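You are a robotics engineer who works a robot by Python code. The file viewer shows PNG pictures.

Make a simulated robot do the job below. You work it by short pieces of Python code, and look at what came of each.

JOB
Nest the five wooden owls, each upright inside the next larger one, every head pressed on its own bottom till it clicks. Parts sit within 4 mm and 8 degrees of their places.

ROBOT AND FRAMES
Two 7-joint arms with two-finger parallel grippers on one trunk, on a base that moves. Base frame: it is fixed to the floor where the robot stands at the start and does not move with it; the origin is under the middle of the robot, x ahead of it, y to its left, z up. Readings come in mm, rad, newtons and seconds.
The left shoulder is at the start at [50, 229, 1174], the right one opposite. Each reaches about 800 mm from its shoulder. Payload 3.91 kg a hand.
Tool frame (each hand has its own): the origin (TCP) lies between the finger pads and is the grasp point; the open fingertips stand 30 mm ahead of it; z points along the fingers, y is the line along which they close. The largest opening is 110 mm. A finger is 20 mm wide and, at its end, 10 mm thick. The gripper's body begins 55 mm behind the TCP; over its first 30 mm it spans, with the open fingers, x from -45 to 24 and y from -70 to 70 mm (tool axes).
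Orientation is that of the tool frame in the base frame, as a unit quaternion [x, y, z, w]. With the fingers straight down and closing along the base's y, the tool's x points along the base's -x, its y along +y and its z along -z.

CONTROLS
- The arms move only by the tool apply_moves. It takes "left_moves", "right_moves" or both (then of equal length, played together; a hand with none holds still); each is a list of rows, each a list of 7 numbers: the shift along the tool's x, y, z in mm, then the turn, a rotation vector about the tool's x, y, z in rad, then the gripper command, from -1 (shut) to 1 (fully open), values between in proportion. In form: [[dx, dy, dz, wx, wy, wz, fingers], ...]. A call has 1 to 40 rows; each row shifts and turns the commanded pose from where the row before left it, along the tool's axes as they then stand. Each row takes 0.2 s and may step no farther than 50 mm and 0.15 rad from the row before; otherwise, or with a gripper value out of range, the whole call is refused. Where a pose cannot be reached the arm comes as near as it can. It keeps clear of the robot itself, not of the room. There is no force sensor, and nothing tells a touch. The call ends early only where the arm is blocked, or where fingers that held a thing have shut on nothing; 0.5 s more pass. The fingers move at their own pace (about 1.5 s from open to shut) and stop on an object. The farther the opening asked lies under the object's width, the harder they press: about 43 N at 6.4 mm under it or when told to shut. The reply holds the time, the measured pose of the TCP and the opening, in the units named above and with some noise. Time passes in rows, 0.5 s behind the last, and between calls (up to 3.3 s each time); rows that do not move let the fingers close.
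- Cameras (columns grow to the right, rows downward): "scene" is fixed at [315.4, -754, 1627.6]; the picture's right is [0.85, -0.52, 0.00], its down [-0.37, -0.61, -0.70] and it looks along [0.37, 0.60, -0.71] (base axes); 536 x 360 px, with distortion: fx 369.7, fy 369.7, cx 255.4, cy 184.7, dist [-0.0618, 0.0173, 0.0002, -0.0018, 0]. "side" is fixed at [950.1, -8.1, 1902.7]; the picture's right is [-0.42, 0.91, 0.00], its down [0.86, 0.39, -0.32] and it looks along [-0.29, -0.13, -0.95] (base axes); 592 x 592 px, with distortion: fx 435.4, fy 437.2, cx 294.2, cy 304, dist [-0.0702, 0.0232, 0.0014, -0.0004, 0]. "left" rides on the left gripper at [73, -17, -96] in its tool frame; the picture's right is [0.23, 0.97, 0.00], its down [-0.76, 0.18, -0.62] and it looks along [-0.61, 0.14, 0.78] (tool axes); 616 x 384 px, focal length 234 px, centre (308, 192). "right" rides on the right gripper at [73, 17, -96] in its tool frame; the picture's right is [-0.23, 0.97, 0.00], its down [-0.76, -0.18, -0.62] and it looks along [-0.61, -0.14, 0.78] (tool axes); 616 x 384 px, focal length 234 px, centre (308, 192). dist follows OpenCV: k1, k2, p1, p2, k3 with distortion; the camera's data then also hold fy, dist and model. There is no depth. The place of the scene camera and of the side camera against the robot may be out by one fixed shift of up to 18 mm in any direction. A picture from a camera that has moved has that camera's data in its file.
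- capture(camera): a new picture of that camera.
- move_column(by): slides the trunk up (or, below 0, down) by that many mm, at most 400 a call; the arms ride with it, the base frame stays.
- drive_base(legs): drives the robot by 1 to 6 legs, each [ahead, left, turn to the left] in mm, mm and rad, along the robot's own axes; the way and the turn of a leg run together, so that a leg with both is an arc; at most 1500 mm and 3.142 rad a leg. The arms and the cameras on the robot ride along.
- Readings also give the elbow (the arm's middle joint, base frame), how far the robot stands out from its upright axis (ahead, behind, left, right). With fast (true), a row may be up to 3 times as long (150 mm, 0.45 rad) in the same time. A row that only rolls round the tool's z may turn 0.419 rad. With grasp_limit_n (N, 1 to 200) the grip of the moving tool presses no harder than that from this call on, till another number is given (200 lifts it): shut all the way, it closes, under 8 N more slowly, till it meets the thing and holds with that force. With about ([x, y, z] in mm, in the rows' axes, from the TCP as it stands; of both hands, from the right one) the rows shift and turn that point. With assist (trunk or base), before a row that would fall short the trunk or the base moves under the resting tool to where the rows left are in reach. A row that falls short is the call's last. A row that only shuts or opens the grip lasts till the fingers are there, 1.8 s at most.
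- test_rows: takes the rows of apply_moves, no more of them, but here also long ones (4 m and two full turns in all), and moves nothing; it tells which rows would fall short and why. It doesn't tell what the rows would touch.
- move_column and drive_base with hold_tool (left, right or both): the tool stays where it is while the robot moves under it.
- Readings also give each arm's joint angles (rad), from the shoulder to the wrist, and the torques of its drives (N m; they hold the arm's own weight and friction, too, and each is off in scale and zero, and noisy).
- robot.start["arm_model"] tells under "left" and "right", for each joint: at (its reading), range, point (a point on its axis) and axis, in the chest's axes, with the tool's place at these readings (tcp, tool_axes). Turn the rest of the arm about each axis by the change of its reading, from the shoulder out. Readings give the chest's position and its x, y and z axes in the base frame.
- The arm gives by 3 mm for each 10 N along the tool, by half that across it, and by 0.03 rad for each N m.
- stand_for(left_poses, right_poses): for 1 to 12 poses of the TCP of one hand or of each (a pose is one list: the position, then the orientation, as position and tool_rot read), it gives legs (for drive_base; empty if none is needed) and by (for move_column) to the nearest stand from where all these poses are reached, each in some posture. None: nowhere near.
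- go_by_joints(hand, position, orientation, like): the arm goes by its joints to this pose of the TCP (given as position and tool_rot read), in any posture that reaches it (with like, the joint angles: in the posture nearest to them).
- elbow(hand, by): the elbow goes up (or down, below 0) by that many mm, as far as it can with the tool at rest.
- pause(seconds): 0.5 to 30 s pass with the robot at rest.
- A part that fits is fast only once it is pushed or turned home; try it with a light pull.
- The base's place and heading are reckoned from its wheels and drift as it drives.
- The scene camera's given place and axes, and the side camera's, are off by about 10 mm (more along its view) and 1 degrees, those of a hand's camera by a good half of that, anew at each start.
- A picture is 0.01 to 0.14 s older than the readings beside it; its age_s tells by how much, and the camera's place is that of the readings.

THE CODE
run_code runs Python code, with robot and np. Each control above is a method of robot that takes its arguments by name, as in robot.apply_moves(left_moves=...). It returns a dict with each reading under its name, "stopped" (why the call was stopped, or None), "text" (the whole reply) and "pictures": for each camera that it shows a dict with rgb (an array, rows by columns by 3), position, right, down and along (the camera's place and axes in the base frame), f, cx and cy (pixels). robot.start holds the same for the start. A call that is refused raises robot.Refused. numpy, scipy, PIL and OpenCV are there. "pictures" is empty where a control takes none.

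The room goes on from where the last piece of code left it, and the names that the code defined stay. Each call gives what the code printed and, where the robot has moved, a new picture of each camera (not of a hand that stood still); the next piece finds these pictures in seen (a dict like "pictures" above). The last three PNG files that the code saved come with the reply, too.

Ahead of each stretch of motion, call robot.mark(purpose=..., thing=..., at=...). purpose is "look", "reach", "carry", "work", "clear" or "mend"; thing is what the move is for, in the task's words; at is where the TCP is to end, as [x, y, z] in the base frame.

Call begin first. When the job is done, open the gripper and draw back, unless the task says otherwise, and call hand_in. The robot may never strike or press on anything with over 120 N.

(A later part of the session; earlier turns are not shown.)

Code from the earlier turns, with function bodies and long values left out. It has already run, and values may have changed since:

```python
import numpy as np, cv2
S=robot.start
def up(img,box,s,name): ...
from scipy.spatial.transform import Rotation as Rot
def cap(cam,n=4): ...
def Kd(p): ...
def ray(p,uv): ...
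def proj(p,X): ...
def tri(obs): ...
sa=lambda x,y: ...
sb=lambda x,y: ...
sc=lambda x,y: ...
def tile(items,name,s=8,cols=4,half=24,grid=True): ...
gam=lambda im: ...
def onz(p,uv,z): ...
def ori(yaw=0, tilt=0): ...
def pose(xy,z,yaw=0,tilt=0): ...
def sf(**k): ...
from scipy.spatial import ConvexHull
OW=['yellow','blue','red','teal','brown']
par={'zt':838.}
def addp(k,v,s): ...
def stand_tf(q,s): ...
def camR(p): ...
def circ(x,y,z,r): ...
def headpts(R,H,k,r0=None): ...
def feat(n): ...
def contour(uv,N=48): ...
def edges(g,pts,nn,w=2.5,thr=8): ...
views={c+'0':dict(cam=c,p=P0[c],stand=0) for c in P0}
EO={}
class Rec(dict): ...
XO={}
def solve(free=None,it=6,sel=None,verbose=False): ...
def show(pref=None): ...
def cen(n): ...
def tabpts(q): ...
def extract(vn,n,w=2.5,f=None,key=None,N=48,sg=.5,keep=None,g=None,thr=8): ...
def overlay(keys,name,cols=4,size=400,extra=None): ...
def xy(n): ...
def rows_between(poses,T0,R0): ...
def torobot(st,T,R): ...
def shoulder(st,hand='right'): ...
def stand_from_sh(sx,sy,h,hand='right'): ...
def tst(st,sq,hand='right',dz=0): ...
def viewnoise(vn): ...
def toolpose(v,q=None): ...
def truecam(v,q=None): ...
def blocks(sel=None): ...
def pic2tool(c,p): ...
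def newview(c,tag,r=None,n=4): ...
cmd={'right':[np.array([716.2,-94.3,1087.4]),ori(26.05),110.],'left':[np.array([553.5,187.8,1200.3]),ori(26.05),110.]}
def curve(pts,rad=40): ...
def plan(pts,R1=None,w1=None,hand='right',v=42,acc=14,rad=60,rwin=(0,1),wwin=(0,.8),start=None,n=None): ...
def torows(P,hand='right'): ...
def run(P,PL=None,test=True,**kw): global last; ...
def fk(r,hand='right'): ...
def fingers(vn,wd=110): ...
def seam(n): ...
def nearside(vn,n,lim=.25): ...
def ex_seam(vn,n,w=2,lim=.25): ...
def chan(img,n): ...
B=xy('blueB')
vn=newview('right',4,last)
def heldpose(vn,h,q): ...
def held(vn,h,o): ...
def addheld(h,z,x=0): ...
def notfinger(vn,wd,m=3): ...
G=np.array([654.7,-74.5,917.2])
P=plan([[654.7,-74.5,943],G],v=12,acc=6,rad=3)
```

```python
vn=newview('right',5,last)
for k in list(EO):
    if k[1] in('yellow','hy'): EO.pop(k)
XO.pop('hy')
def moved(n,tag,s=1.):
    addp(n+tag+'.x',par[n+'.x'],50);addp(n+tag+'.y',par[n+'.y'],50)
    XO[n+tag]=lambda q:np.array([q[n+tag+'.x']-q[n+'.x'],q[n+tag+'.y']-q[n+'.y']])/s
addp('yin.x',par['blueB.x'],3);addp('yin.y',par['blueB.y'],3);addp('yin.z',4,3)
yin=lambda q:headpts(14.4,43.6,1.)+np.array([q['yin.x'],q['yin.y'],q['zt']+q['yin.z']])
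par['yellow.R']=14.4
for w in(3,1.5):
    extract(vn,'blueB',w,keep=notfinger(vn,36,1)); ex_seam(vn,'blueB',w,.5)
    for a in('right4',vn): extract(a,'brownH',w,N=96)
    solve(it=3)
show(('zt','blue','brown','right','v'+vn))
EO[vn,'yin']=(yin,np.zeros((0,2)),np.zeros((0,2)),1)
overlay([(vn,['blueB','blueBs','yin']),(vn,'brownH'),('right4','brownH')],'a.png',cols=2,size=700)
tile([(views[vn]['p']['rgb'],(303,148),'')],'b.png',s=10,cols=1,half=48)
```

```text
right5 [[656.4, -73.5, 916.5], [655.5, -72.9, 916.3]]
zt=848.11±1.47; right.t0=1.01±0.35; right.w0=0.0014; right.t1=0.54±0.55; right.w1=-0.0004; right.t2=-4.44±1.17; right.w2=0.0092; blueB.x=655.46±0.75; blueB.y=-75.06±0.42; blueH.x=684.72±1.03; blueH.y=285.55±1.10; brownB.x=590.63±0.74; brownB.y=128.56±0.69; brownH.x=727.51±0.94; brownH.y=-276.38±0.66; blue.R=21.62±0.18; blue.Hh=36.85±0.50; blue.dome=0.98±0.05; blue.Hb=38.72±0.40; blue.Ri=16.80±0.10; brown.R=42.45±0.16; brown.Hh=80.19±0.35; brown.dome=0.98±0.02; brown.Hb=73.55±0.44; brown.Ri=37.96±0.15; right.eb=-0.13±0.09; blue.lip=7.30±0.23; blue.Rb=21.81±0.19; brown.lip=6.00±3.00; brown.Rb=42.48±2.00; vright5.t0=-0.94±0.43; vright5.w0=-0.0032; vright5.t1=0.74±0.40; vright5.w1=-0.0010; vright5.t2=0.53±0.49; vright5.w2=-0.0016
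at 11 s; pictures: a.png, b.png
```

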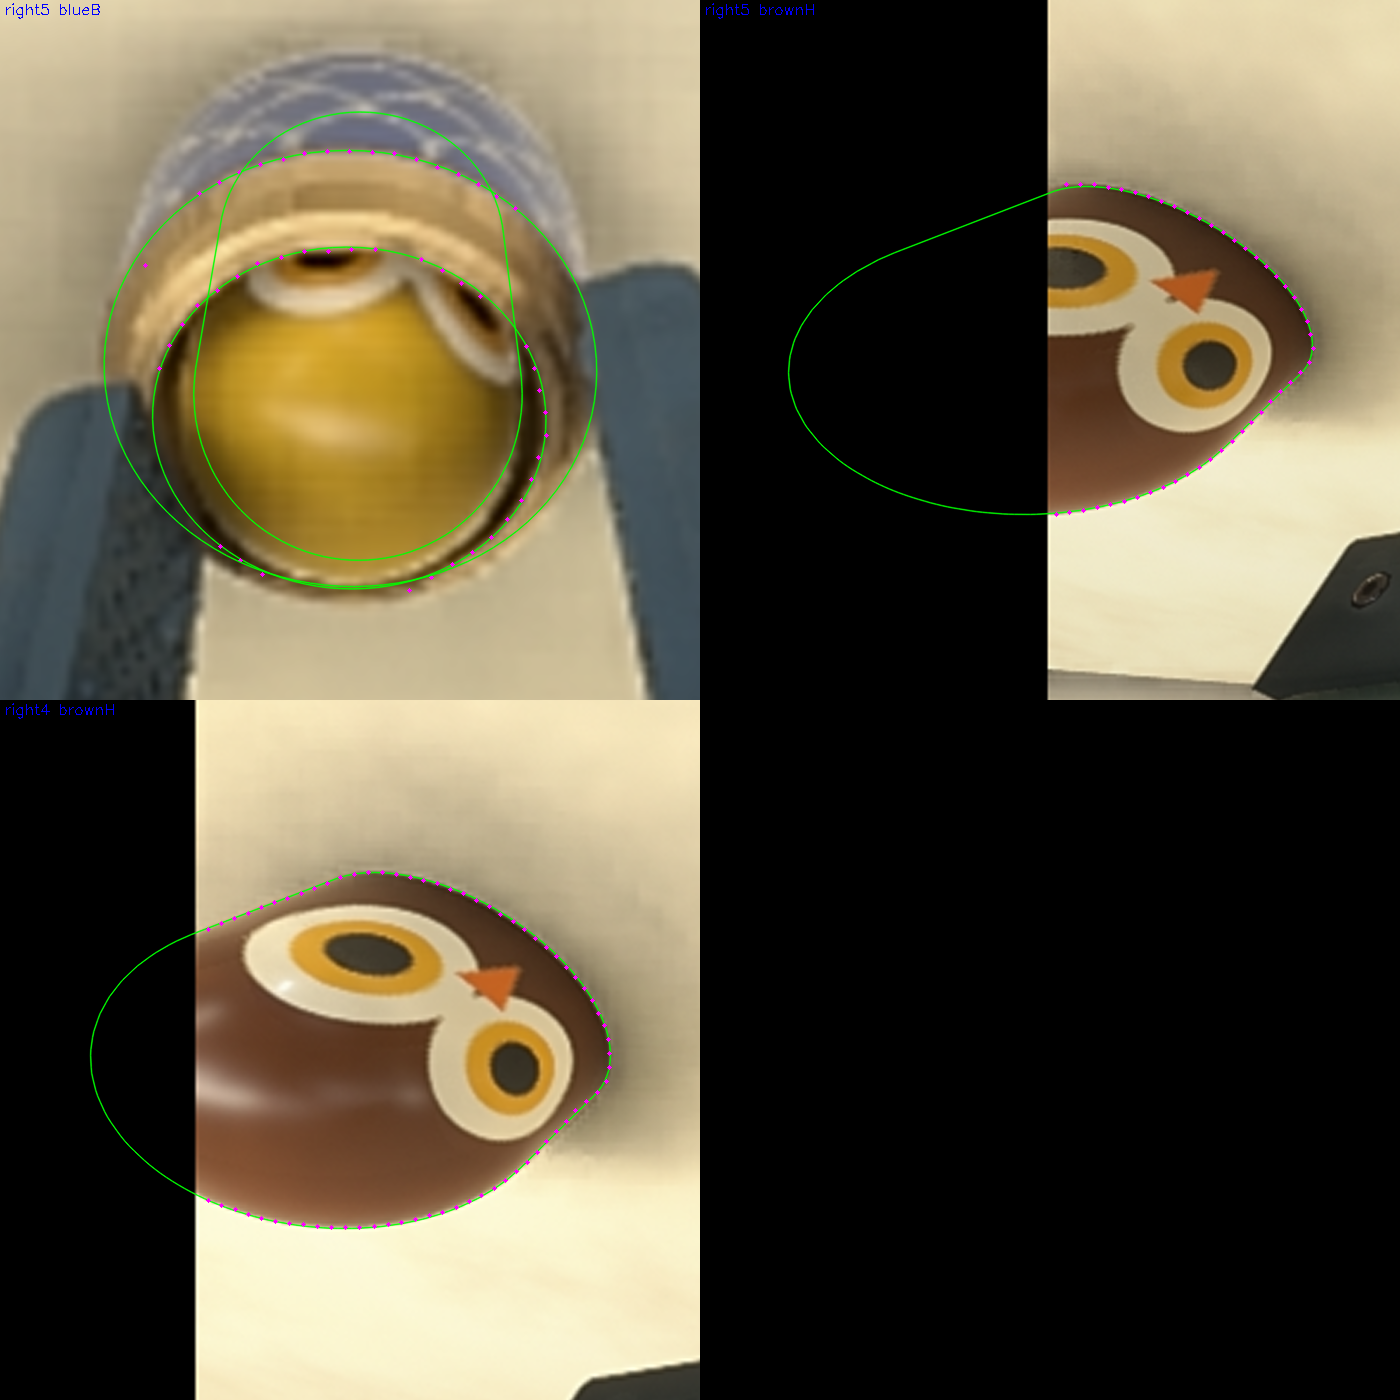

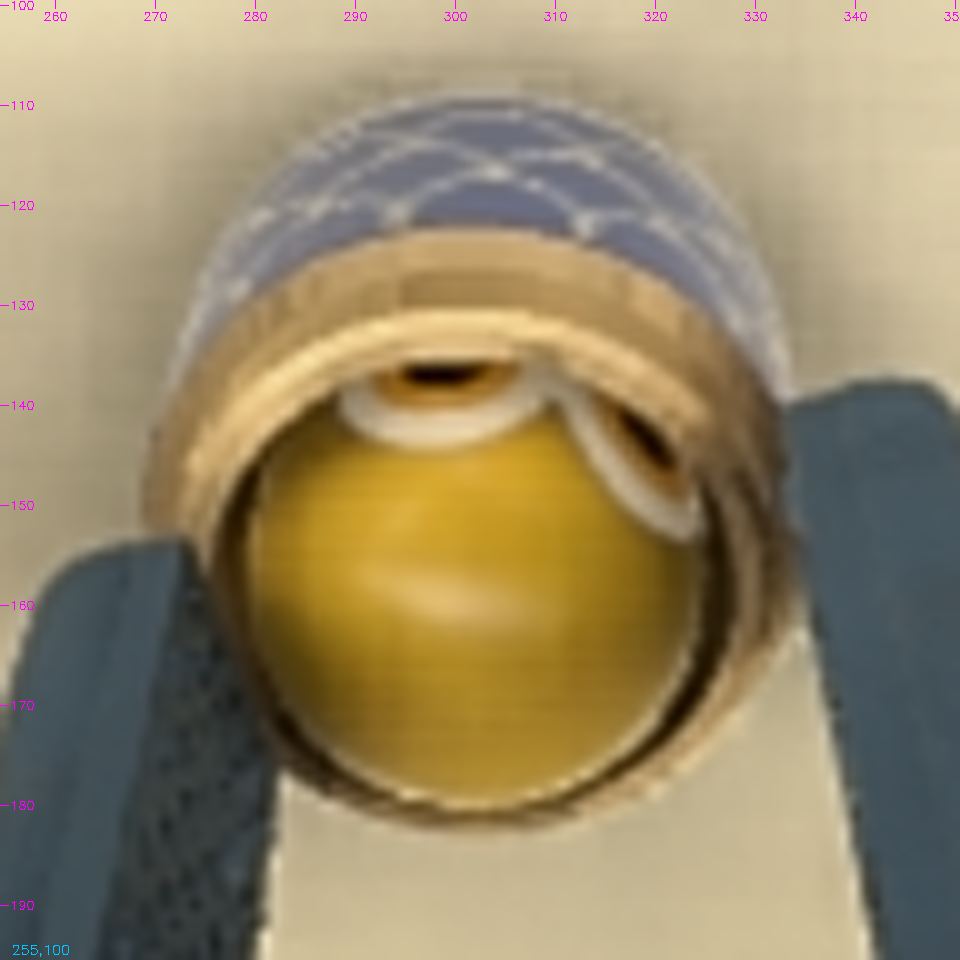

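```python
def feat(n,tag=''):
    k=n+tag
    if n.endswith('B'):
        o=n[:-1]; return lambda q:circ(q[k+'.x'],q[k+'.y'],q['zt']+q[o+'.Hb'],q[o+'.Ri'])
    o=n[:-1] if n.endswith('H') else n
    return lambda q:headpts(q[o+'.R'],q[o+'.Hh'],q[o+'.dome'],q.get(o+'.r0'))+np.array([q[k+'.x'],q[k+'.y'],q['zt']])
def seam(n,tag=''):
    o=n[:-1];k=n+tag; return lambda q:circ(q[k+'.x'],q[k+'.y'],q['zt']+q[o+'.Hb']-q[o+'.lip'],q[o+'.Rb'])
moved('blueB','2',1.)
EO['right5','blueB']=(feat('blueB','2'),)+EO['right5','blueB'][1:3]+(1.,)
EO['right5','blueBs']=(seam('blueB','2'),)+EO['right5','blueBs'][1:]
O4=OW[1:]
XO['lin']=lambda q:np.concatenate([np.diff([q[o+'.'+k] for o in O4],2)/s for k,s in(('R',.15),('Ri',.15),('Hb',.6),('Hh',.6))])
XO['same']=lambda q:np.r_[[(q[o+'.R']-q[o+'.Rb'])/.15 for o in O4],np.diff([q[o+'.lip'] for o in O4])/.5,np.diff([q[o+'.dome'] for o in O4])/.01]
H=xy('blueH')
robot.mark(purpose='reach',thing='blue owl head',at=[*map(float,H),887.])
P=plan([[654.7,-74.5,978],[*H,985],[*H,930]],ori(80),68,rwin=(.1,.95),wwin=(.05,.6))
run(P);
```

```text
rows 14 t 13.8 stopped None cmd [684.7 285.6 930. ] err [-1.5 -0.5  2.6] rot [ 0.001 -0.007  0.   ] width 67.5
 q [1.356, 0.052, -1.405, 1.162, 1.306, -1.623, 0.141] tau [14.82, -0.65, 5.93, 1.27, -0.05, 0.16, 0.04] chest [237.3, 34.0, 1174.2]
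at 14 s; pictures: scene, right, side
```

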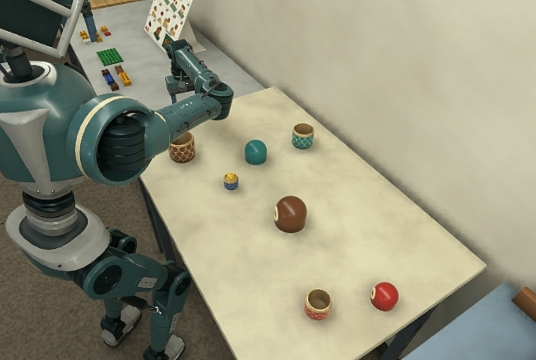

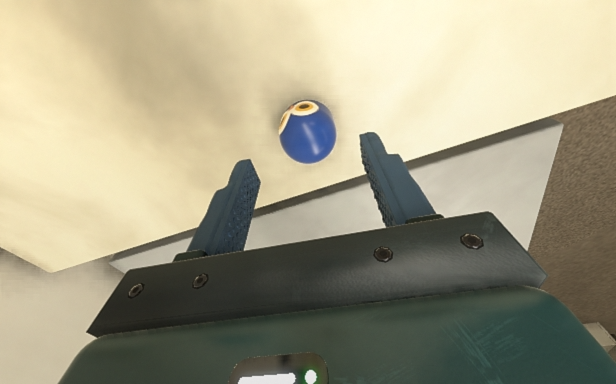

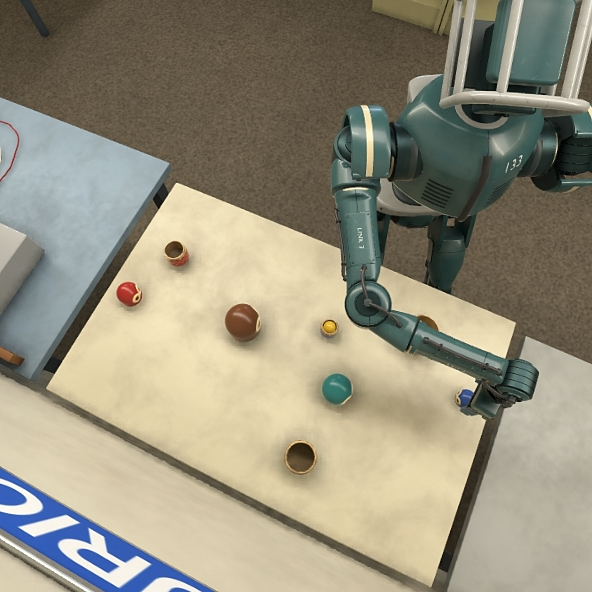

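```python
vn=newview('right',6,last)
for w in(4,2):
    extract(vn,'blueH',w,keep=notfinger(vn,68)); solve(it=3)
show(('zt','blue','red','teal','right','v'+vn)); print(toolpose(views[vn])[0]-cmd['right'][0])
overlay([(vn,'blueH')],'a.png',cols=1,size=700)
```

```text
right6 [[685.3, 284.9, 932.1], [683.2, 285.1, 932.6]]
zt=849.08±1.41; right.t0=0.86±0.33; right.w0=0.0011; right.t1=0.65±0.55; right.w1=0.0013; right.t2=-4.57±1.14; right.w2=0.0087; blueB.x=654.98±0.67; blueB.y=-74.65±0.39; blueH.x=683.94±0.72; blueH.y=285.35±0.86; redB.x=627.52±1.04; redB.y=-518.04±1.03; redH.x=772.91±1.31; redH.y=-580.56±1.18; tealB.x=957.36±1.16; tealB.y=-22.48±0.73; tealH.x=784.78±0.84; tealH.y=-4.50±0.52; blue.R=21.62±0.14; blue.Hh=36.86±0.36; blue.dome=0.98±0.02; blue.Hb=38.24±0.38; blue.Ri=16.78±0.11; red.R=28.35±0.15; red.Hh=50.95±0.40; red.dome=0.98±0.02; red.Hb=49.62±0.34; red.Ri=23.81±0.13; teal.R=35.16±0.15; teal.Hh=65.38±0.40; teal.dome=0.98±0.02; teal.Hb=61.27±0.39; teal.Ri=30.83±0.14; right.eb=-0.15±0.09; blue.lip=7.48±0.18; blue.Rb=21.64±0.16; red.lip=7.55±0.14; red.Rb=28.33±0.18; teal.lip=7.47±0.50; teal.Rb=35.16±0.21; blueB2.x=655.72±0.78; blueB2.y=-76.36±0.48; vright6.t0=0.17±0.60; vright6.w0=0.0003; vright6.t1=0.13±0.60; vright6.w1=-0.0001; vright6.t2=-0.72±0.57; vright6.w2=0.0000
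[-0.27888872 -0.43474298  1.61973445]
at 14 s; pictures: a.png
```

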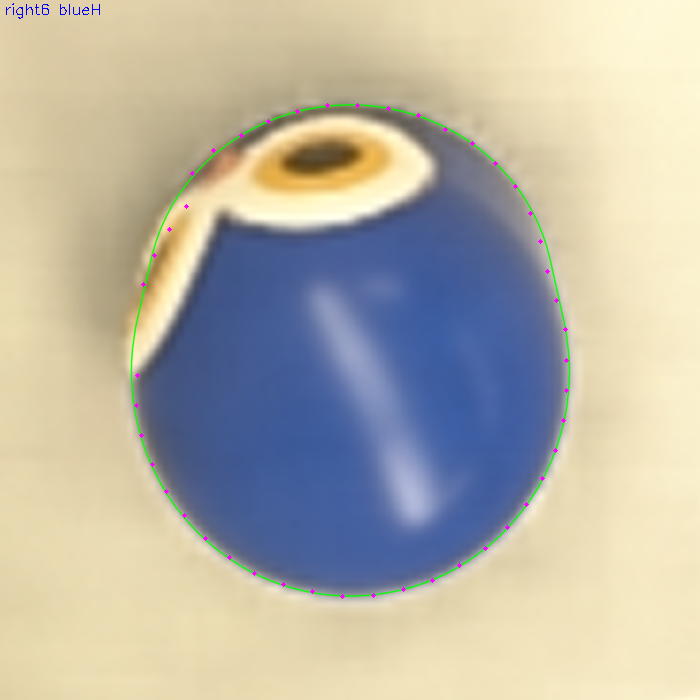

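```python
newview('side',6);newview('scene',6)
G=np.array([684.2,285.8,886.5])
robot.mark(purpose='reach',thing='blue owl head',at=G.tolist())
P=plan([G],w1=56,wwin=(0,1)); P.append([G,P[-1][1],0.])
run(P,grasp_limit_n=200);
def shift(v0,v1,n,half=12):
    u=proj(truecam(views[v0]),feat(n)(par)).mean(0); return [(views[v]['p']['rgb'],u,v) for v in(v0,v1)]
tile(shift('side0','side6','blueB')+shift('scene0','scene6','blueB'),'a.png',s=14,cols=4,half=16)
```

```text
rows 5 t 15.9 stopped None cmd [684.2 285.8 886.5] err [ 0.3 -0.2  1.2] rot [ 0.001 -0.002  0.   ] width 42.4
 q [1.299, 0.042, -1.459, 1.117, 1.281, -1.538, 0.122] tau [14.76, -0.92, 5.81, 1.32, 0.01, 0.1, 0.0] chest [237.4, 33.7, 1173.4]
at 16 s; pictures: scene, right, side, a.png
```

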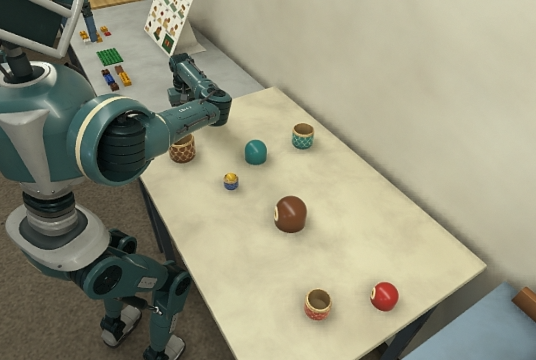

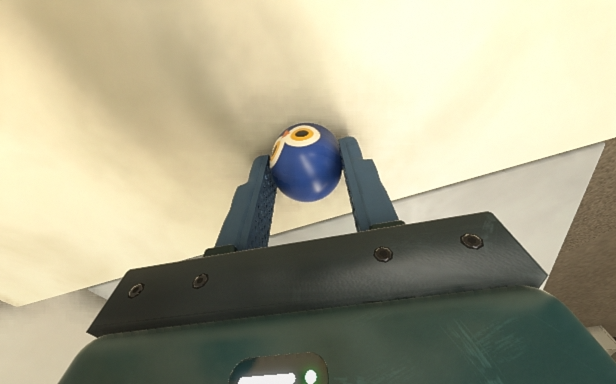

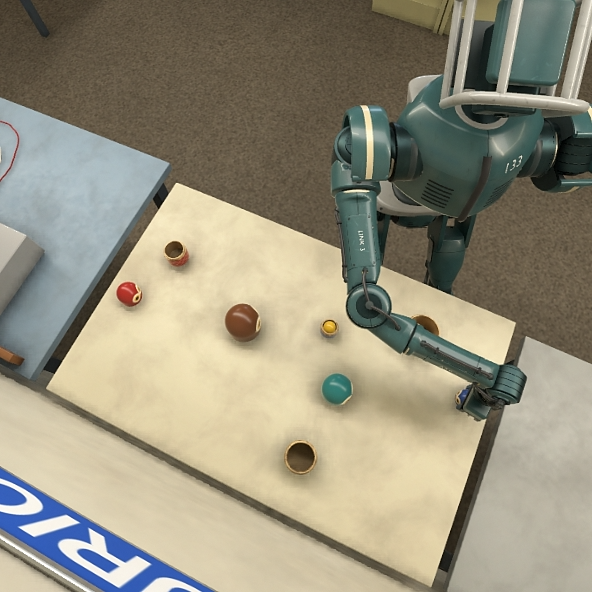

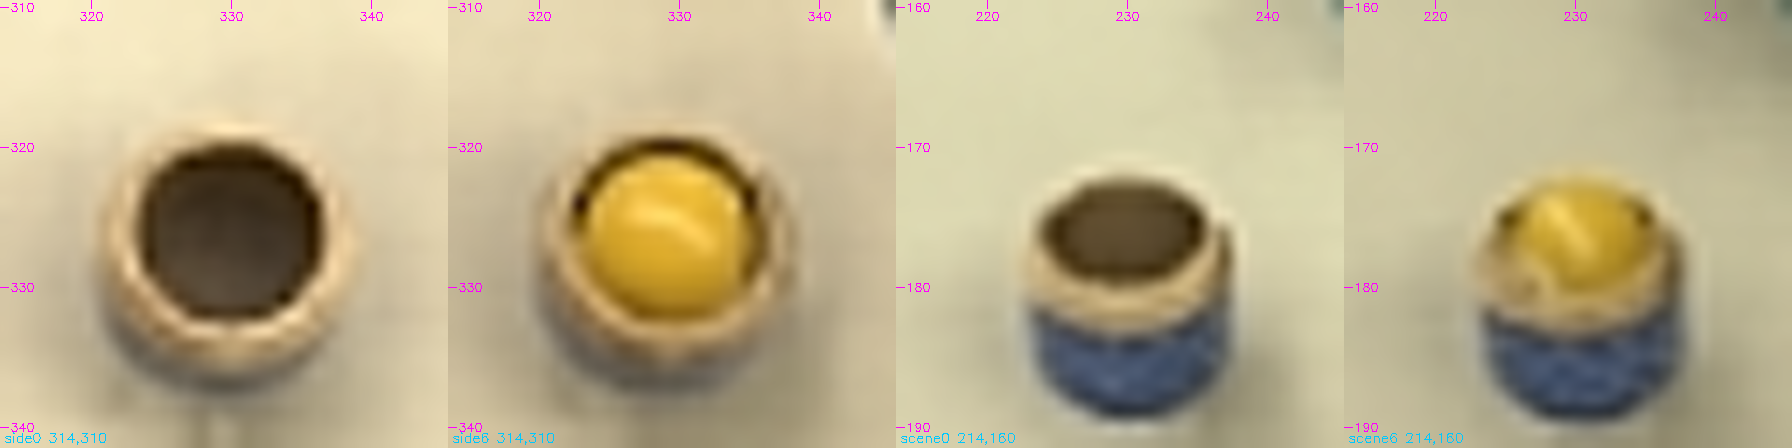

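```python
newview('right',7,last)
XO['blueB2']=lambda q:np.array([q['blueB2.x']-q['blueB.x'],q['blueB2.y']-q['blueB.y']])/4
B=xy('blueB2')
robot.mark(purpose='carry',thing='blue owl head',at=[*map(float,B),919.])
P=plan([[684.2,285.8,982],[*B,982],[*B,946]],ori(25),rwin=(.12,.92))
run(P);
```

```text
right7 [[685.7, 286.2, 888.5], [684.5, 285.6, 887.7]]
rows 14 t 19.2 stopped None cmd [655.7 -76.4 946. ] err [-1.  -0.7  0.8] rot [-0.001 -0.004 -0.003] width 42.4
 q [1.131, 1.295, -1.236, 2.311, 1.419, -1.581, 1.016] tau [6.87, 3.41, 5.42, 0.72, -0.05, 0.23, 0.01] chest [237.9, 32.4, 1174.2]
at 19 s; pictures: scene, right, side
```

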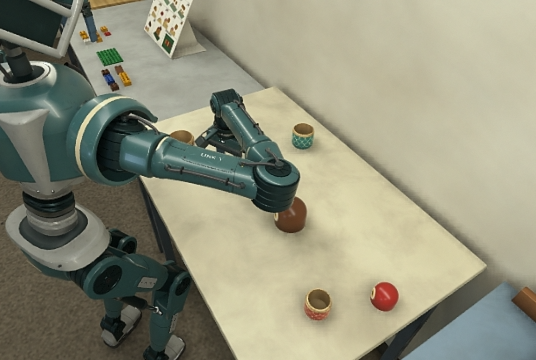

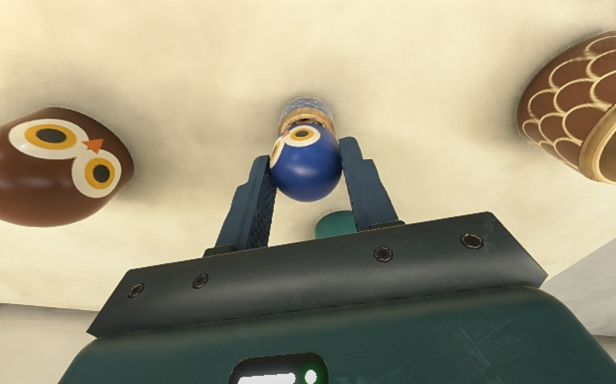

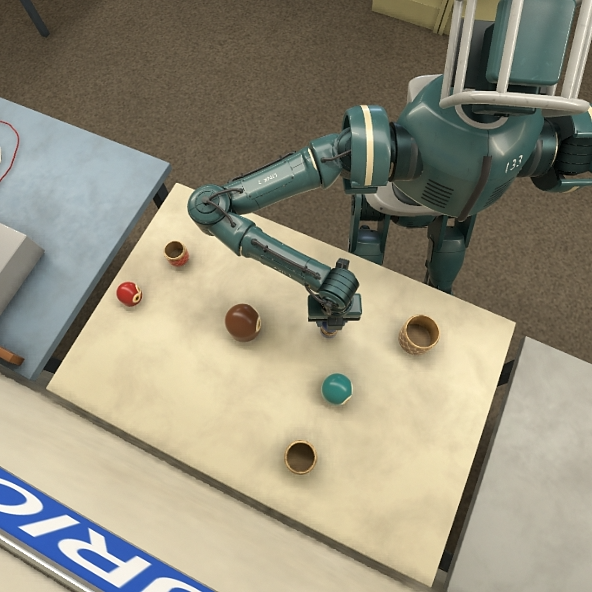

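```python
vn=newview('right',8,last)
addheld('hb',38.8)
XO['hb']=lambda q:(heldpose('right7','hb',q)[0]-[q['blueH.x'],q['blueH.y'],q['zt']])/[2,.7,.3]
def ex_seam(vn,n,w=2,lim=.25,tag='',sg=.5): extract(vn,n,w,f=seam(n,tag),key=n+'s',keep=nearside(vn,n,lim),g=-chan(views[vn]['p']['rgb'],''),N=64,sg=sg)
def outside(vn,f,m=3):
    uv=proj(truecam(views[vn]),f(par)); h=uv[ConvexHull(uv).vertices].astype(np.float32)
    return lambda pts,nn:np.array([cv2.pointPolygonTest(h,(float(p[0]),float(p[1])),True)<-m for p in pts])
both=lambda *fs:(lambda p,n:np.all([f(p,n) for f in fs],0))
for w in(3,1.5):
    for a in('right7',vn): extract(a,'blueH',w,f=held(a,'hb','blue'),key='hb',keep=notfinger(a,43,2))
    ex_seam(vn,'blueB',w,.4,'2')
    solve(it=3)
show(('zt','blue','right','hb','v'+vn)); T,R=heldpose(vn,'hb',par); print(T-[*xy('blueB2'),par['zt']+par['blue.Hb']],R[:,2],toolpose(views[vn])[0]-cmd['right'][0])
overlay([('right7','hb'),(vn,['blueBs','hb'])],'a.png',cols=2,size=800)
```

```text
right8 [[654.4, -75.3, 946.2], [654.7, -77.1, 946.8]]
zt=849.03±1.19; right.t0=0.84±0.32; right.w0=0.0013; right.t1=0.61±0.53; right.w1=0.0012; right.t2=-4.30±0.99; right.w2=0.0087; blueB.x=655.00±0.59; blueB.y=-74.48±0.37; blueH.x=684.02±0.66; blueH.y=285.47±0.73; blue.R=21.63±0.13; blue.Hh=37.01±0.32; blue.dome=0.98±0.02; blue.Hb=38.17±0.37; blue.Ri=16.80±0.10; right.eb=-0.17±0.09; blue.lip=7.51±0.18; blue.Rb=21.64±0.16; blueB2.x=655.73±0.69; blueB2.y=-76.40±0.43; vright8.t0=0.55±0.48; vright8.w0=-0.0001; vright8.t1=-0.30±0.44; vright8.w1=-0.0002; vright8.t2=0.28±0.77; vright8.w2=-0.0000; hb.x=0.21±0.57; hb.y=0.08±0.17; hb.z=37.81±1.15; hb.a=-0.0011; hb.b=0.0122
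[-0.68531163 -0.08811035 21.76051029] [0.00730927 0.00433032 0.99996391] [-0.61425288 -0.11067278  0.7722783 ]
at 19 s; pictures: a.png
```

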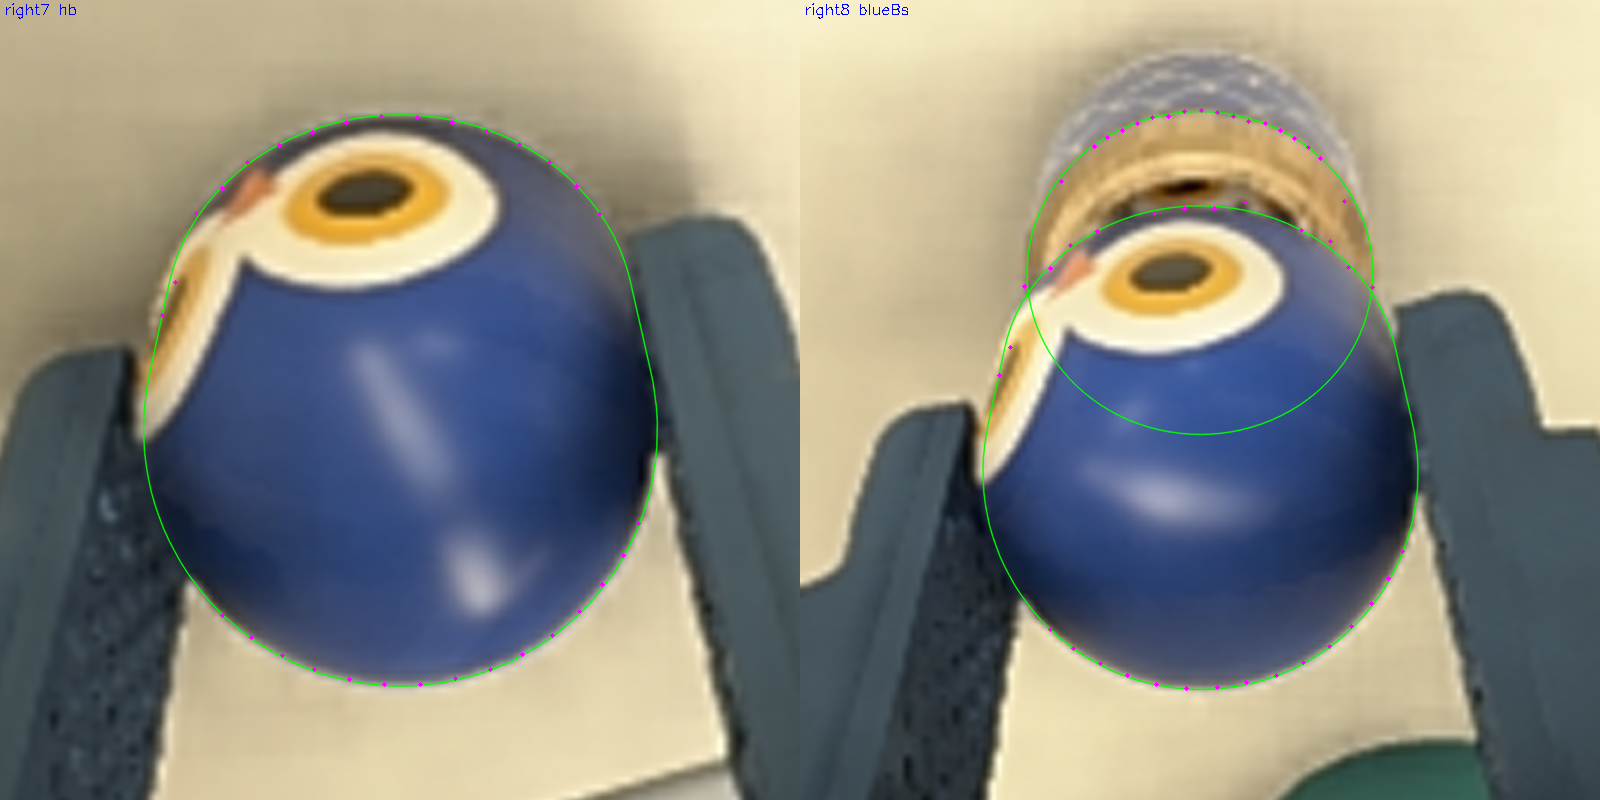

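```python
def jac(r,hand='right'):
    m=S['arm_model'][hand]; q=np.array(r[hand+'_joint angles'])-m['at']; A=np.eye(3);b=np.zeros(3); ax=[];pt=[]
    for i in range(7):
        a=np.array(m['axis'][i]);a/=np.linalg.norm(a);p=np.array(m['point'][i]); ax.append(A@a);pt.append(A@p+b)
        Q=Rot.from_rotvec(a*q[i]).as_matrix(); b=A@(p-Q@p)+b; A=A@Q
    T=A@np.array(m['tcp'])+b; C=np.array(r['chest axes']).T
    return np.array([C@np.cross(a,T-p)/1000 for a,p in zip(ax,pt)])
def force(r,r0):
    d=np.array(r['right_joint torques'])-r0['right_joint torques']
    return -np.linalg.lstsq(jac(r),d,rcond=None)[0].round(1)
r0=last
G=np.array([656.3,-76.3,916.5])
robot.mark(purpose='carry',thing='blue owl head',at=G.tolist())
P=plan([[*G[:2],936],G],v=8,acc=6,rad=3)
run(P); print('F',force(last,r0),'fk move',fk(last)[0]-fk(r0)[0])
vn=newview('right',9,last); tile([(views[a]['p']['rgb'],(305,155),a) for a in('right8',vn)],'a.png',s=7,cols=2,half=56)
```

```text
rows 5 t 20.5 stopped None cmd [656.3 -76.3 916.5] err [-0.5 -0.2  0.6] rot [ 0.001 -0.006 -0.003] width 41.8
 q [1.066, 1.285, -1.276, 2.286, 1.337, -1.517, 1.007] tau [5.6, 2.58, 4.16, 0.56, 0.02, 0.2, 0.04] chest [237.4, 32.5, 1174.3]
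F [ 0.3 -1.4  5.2] fk move [  0.94390642  -0.5178743  -29.3174312 ]
right9 [[655.8, -75.4, 917.8], [655.8, -76.5, 917.1]]
at 20 s; pictures: scene, right, side, a.png
```

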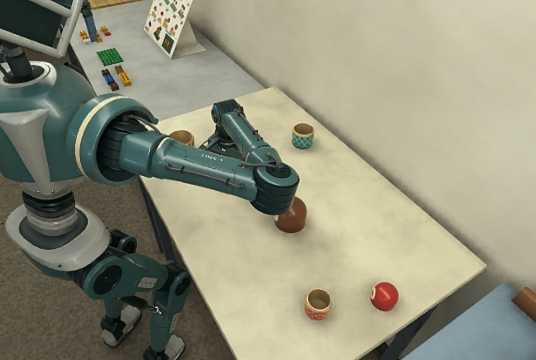

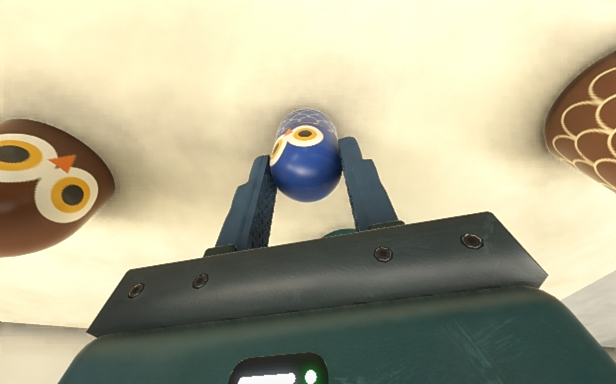

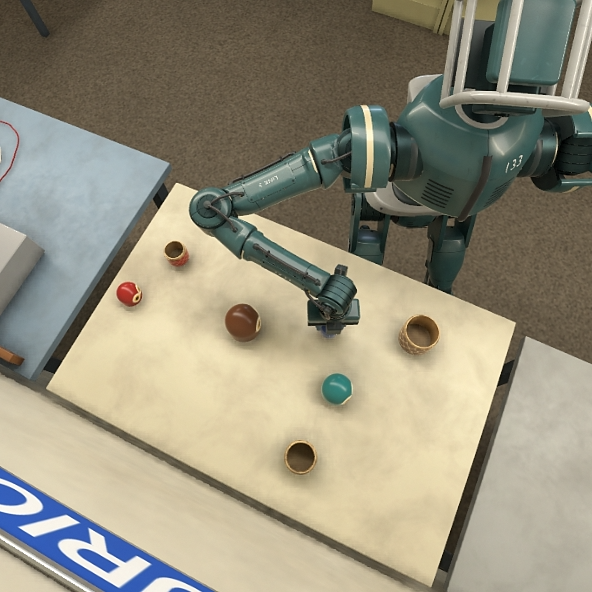

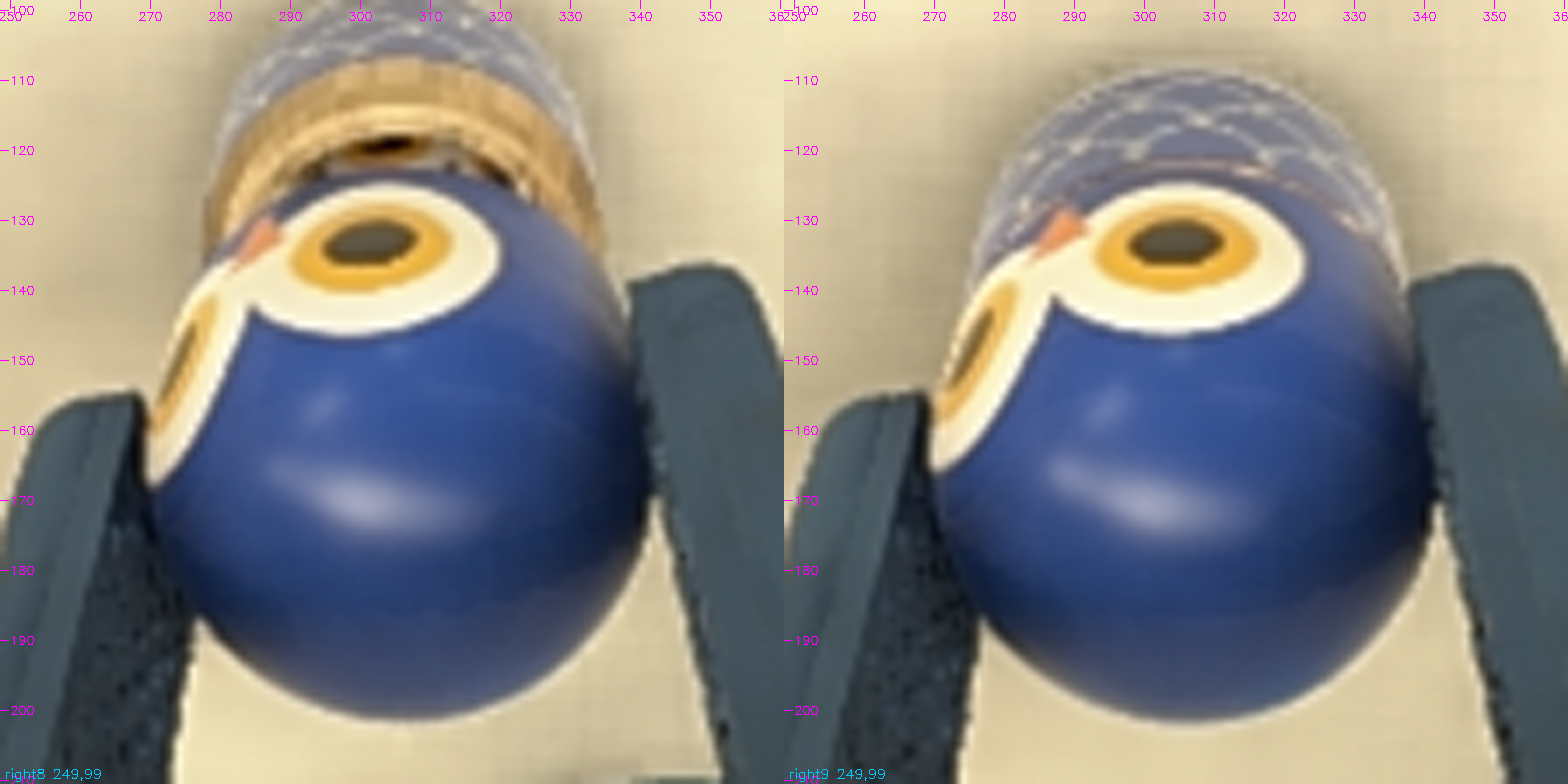

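```python
r1=last
G=np.array([656.3,-76.3,908.5])
robot.mark(purpose='work',thing='blue owl head',at=G.tolist())
run(plan([G],v=3,acc=6)); print('F',force(last,r0),'fk move',fk(last)[0]-fk(r1)[0])
vn=newview('right',10,last); tile([(views[a]['p']['rgb'],(305,155),a) for a in('right9',vn)],'a.png',s=7,cols=2,half=56)
```

```text
rows 3 t 21.3 stopped None cmd [656.3 -76.3 908.5] err [0.4 0.4 7.5] rot [-0.    -0.008  0.001] width 42.0
 q [1.061, 1.279, -1.276, 2.281, 1.328, -1.513, 1.005] tau [2.17, 2.42, 1.5, -1.19, -0.41, 0.86, -0.07] chest [236.0, 34.0, 1173.8]
F [-2.8 -2.5 19.6] fk move [ 0.25088602  3.03516675 -1.87106518]
right10 [[656.1, -75.6, 915.2], [655.8, -75.4, 917.8], [656.7, -75.9, 916.0]]
at 21 s; pictures: scene, side, a.png
```

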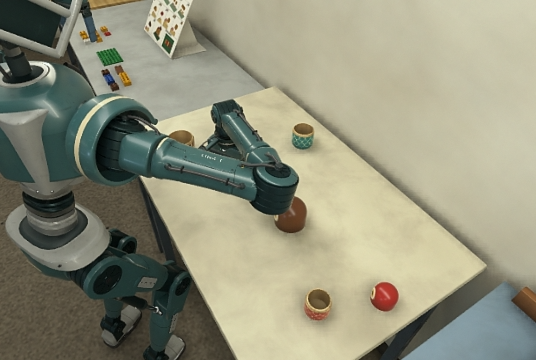

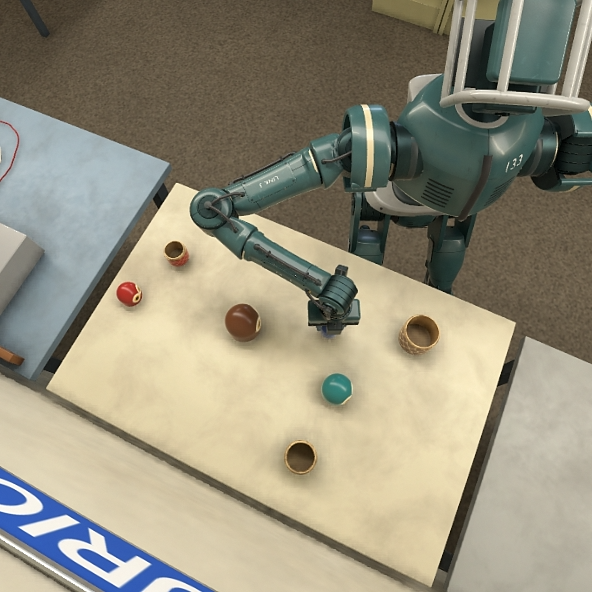

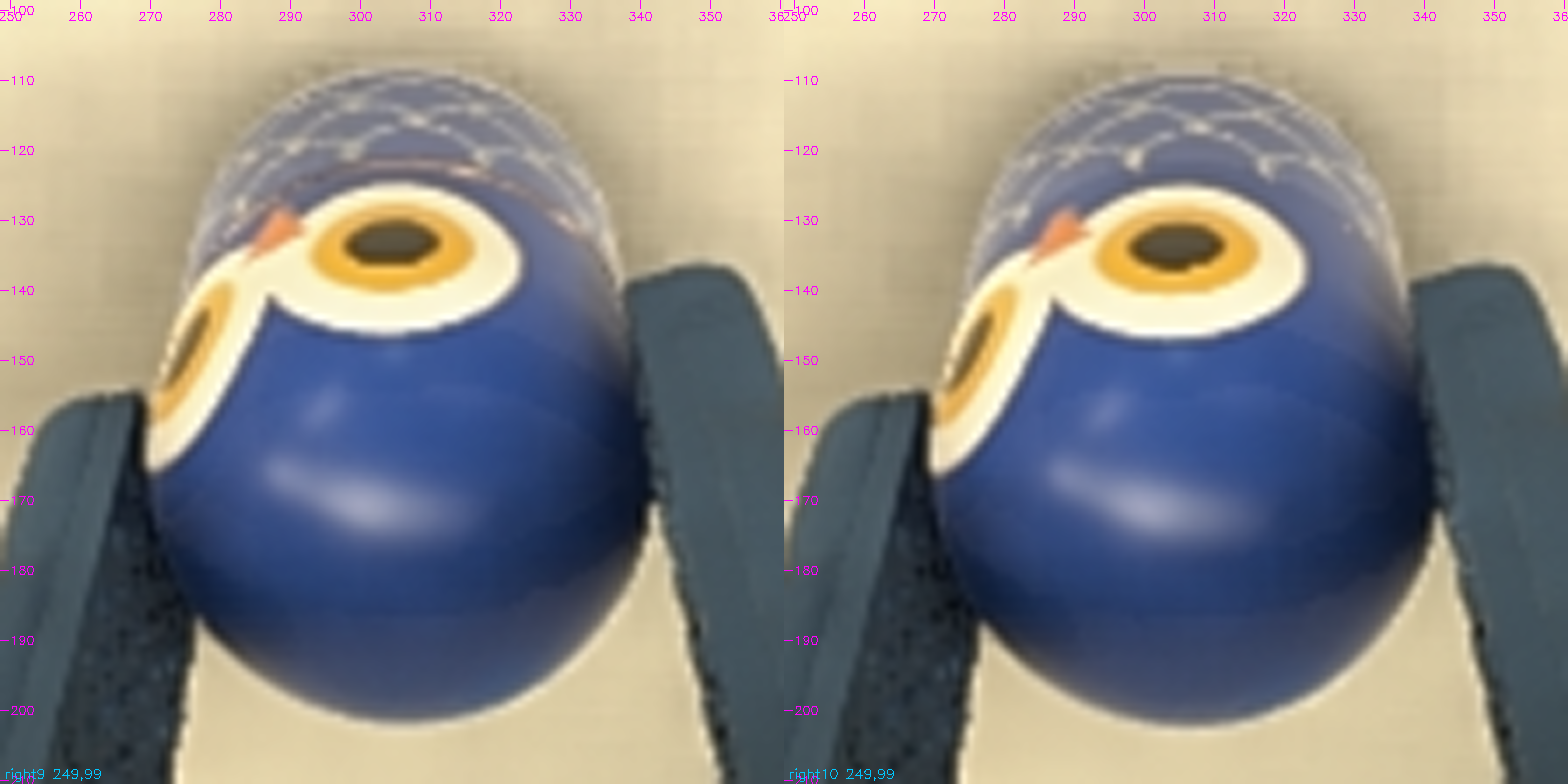

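```python
G=np.array([656.3,-76.3,925.])
robot.mark(purpose='work',thing='blue owl head',at=G.tolist())
run(plan([G],v=8,acc=10)); print('F',force(last,r0))
vn=newview('right',11,last); tile([(views[a]['p']['rgb'],(305,150),a) for a in('right10',vn)],'a.png',s=7,cols=2,half=56)
```

```text
rows 3 t 22.1 stopped None cmd [656.3 -76.3 925. ] err [-1.5  1.9 -0.9] rot [ 0.001 -0.006 -0.001] width 41.9
 q [1.077, 1.285, -1.258, 2.29, 1.356, -1.534, 1.009] tau [7.66, 3.53, 5.69, 0.84, 0.09, 0.1, 0.01] chest [236.9, 34.3, 1173.9]
F [ 0.3  0.4 -2.4]
right11 [[656.6, -75.7, 924.7], [654.8, -74.4, 924.1]]
at 22 s; pictures: scene, right, side, a.png
```

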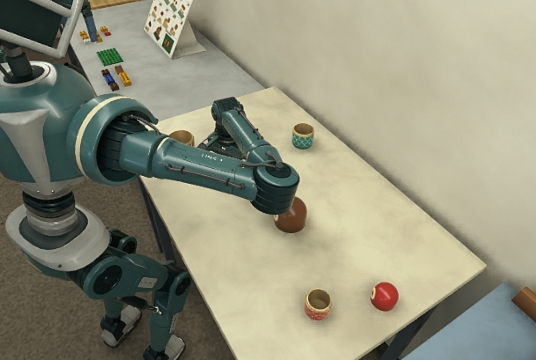

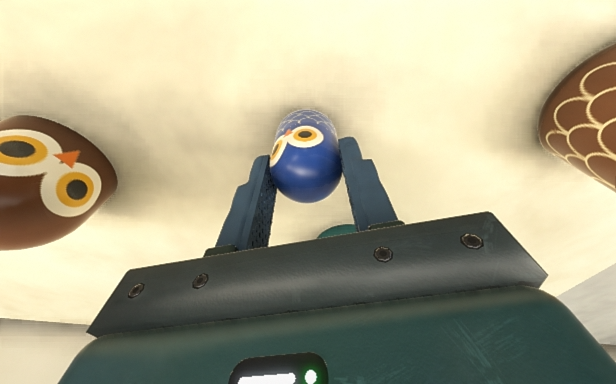

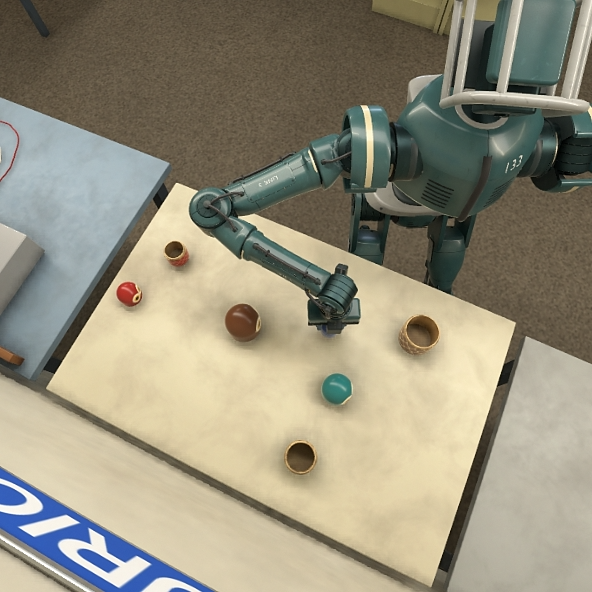

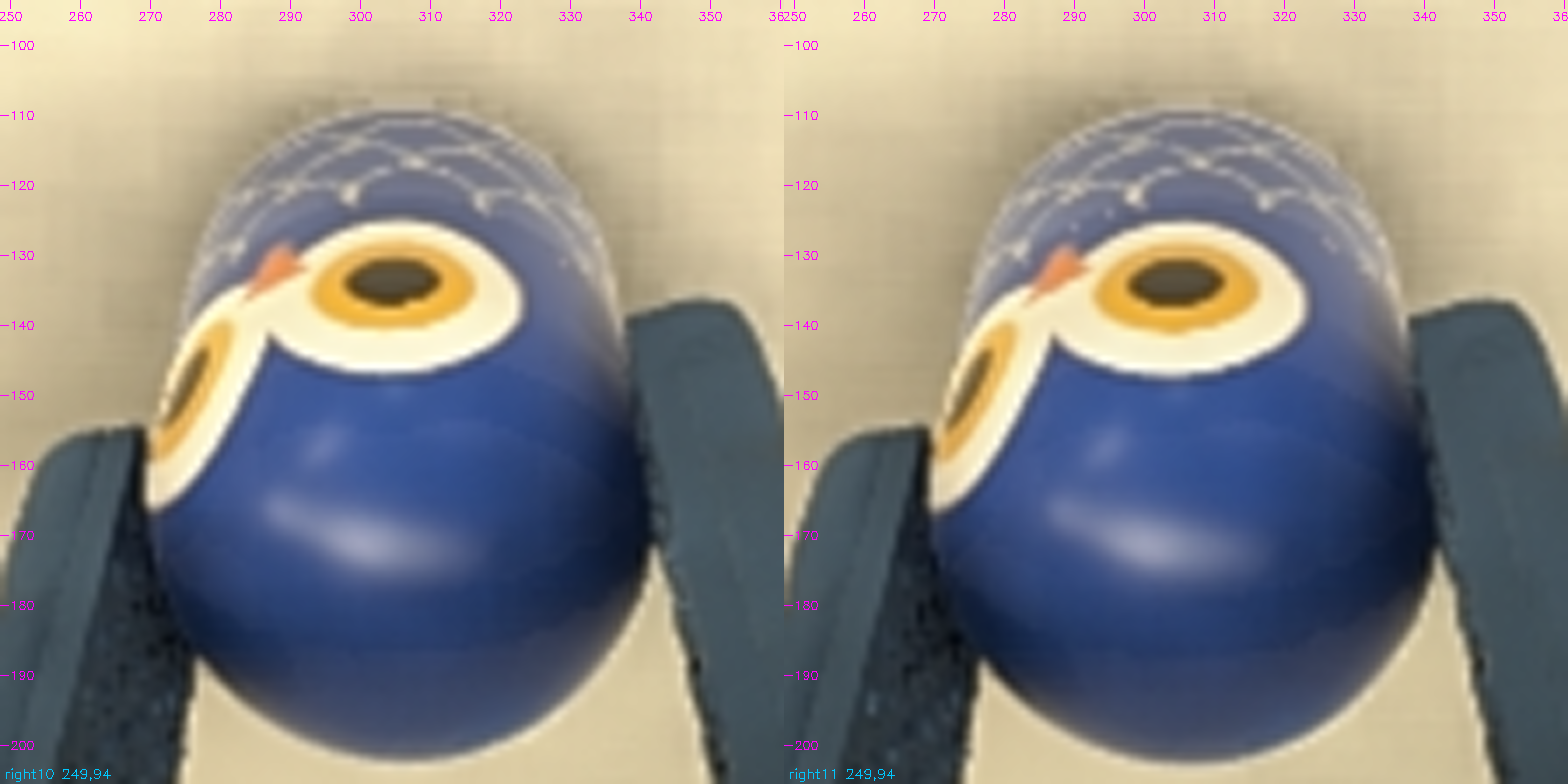

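```python
B=xy('redB')
robot.mark(purpose='carry',thing='blue owl',at=[*map(float,B),931.])
P=plan([[656.3,-76.3,1012],[*B,1015],[*B,978]],ori(-45),rwin=(.08,.95),v=38,acc=12)
run(P);
```

```text
rows 18 t 26.6 stopped None cmd [ 627.5 -517.8  978. ] err [-0.8  1.  -2. ] rot [-0.001  0.003  0.004] width 41.9
 q [1.288, 2.253, -1.545, 1.66, 1.735, -1.363, 0.63] tau [-2.21, 3.96, 6.41, -1.0, 0.09, 0.19, -0.05] chest [238.0, 34.3, 1173.6]
at 27 s; pictures: scene, right, side
```

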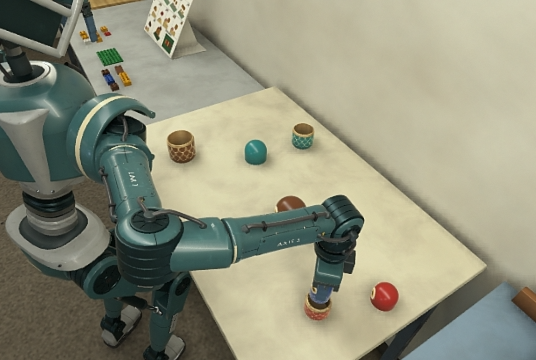

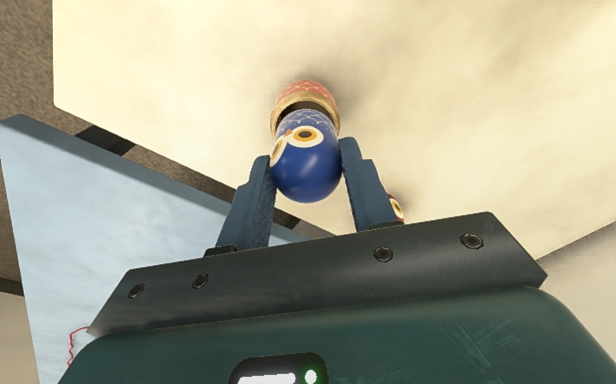

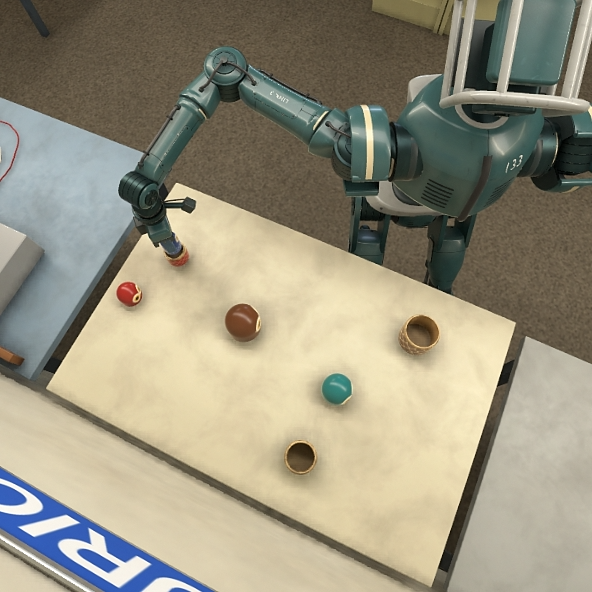

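```python
vn=newview('right',12,last); newview('scene',12)
def owlbase(vn,h,o,q):
    T,R=heldpose(vn,h,q); return T-R[:,2]*(q[o+'.Hb']-q[o+'.lip']),R
def owlfull(vn,h,o):
    def f(q):
        T,R=owlbase(vn,h,o,q); return headpts(q[o+'.R'],q[o+'.Hh']+q[o+'.Hb']-q[o+'.lip']-3,q[o+'.dome'])@R.T+T+3*R[:,2]
    return f
addheld('ob',37.5)
XO['ob']=lambda q:np.r_[(owlbase('right10','ob','blue',q)[0]-[q['blueB2.x'],q['blueB2.y'],q['zt']])/[1,1,.3],owlbase('right10','ob','blue',q)[1][:2,2]/.002]
for w in(3,1.5):
    for a in('right10',vn): extract(a,'blueH',w,f=held(a,'ob','blue'),key='ob',keep=both(notfinger(a,43,2),lambda p,n:n[:,1]>0),N=80)
    ex_seam(vn,'redB',w,.4); extract(vn,'redB',w,keep=outside(vn,owlfull(vn,'ob','blue'),2),N=80)
    solve(it=3)
show(('zt','red','right','ob','v'+vn)); T,R=owlbase(vn,'ob','blue',par); print(T-[*xy('redB'),par['zt']+par['red.Hb']],R[:,2],toolpose(views[vn])[0]-cmd['right'][0])
Z=np.zeros((0,2))
EO[vn,'full']=(owlfull(vn,'ob','blue'),Z,Z,1); EO['scene12','full']=EO[vn,'full']
overlay([(vn,['redBs','redB','ob','full']),('scene12',['full','redB'])],'a.png',cols=2,size=800)
```

```text
right12 [[627.9, -518.5, 976.7], [626.7, -516.8, 976.0]]
zt=849.00±1.07; right.t0=0.89±0.30; right.w0=0.0012; right.t1=0.57±0.52; right.w1=0.0006; right.t2=-4.50±0.88; right.w2=0.0092; redB.x=627.13±0.70; redB.y=-518.48±0.71; redH.x=772.64±0.91; redH.y=-581.13±0.88; red.R=28.46±0.14; red.Hh=50.99±0.38; red.dome=0.98±0.02; red.Hb=49.58±0.33; red.Ri=23.82±0.11; right.eb=-0.15±0.09; red.lip=7.44±0.12; red.Rb=28.59±0.15; vright12.t0=0.37±0.56; vright12.w0=0.0001; vright12.t1=0.64±0.59; vright12.w1=-0.0003; vright12.t2=-0.43±0.70; vright12.w2=-0.0000; ob.x=0.38±0.68; ob.y=0.06±0.17; ob.z=36.69±1.07; ob.a=-0.0015; ob.b=0.0067
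[0.07549109 2.02998867 9.98763487] [ 0.00536798 -0.00695942  0.99996137] [ 0.20174984  0.79224141 -2.05614308]
at 27 s; pictures: a.png
```

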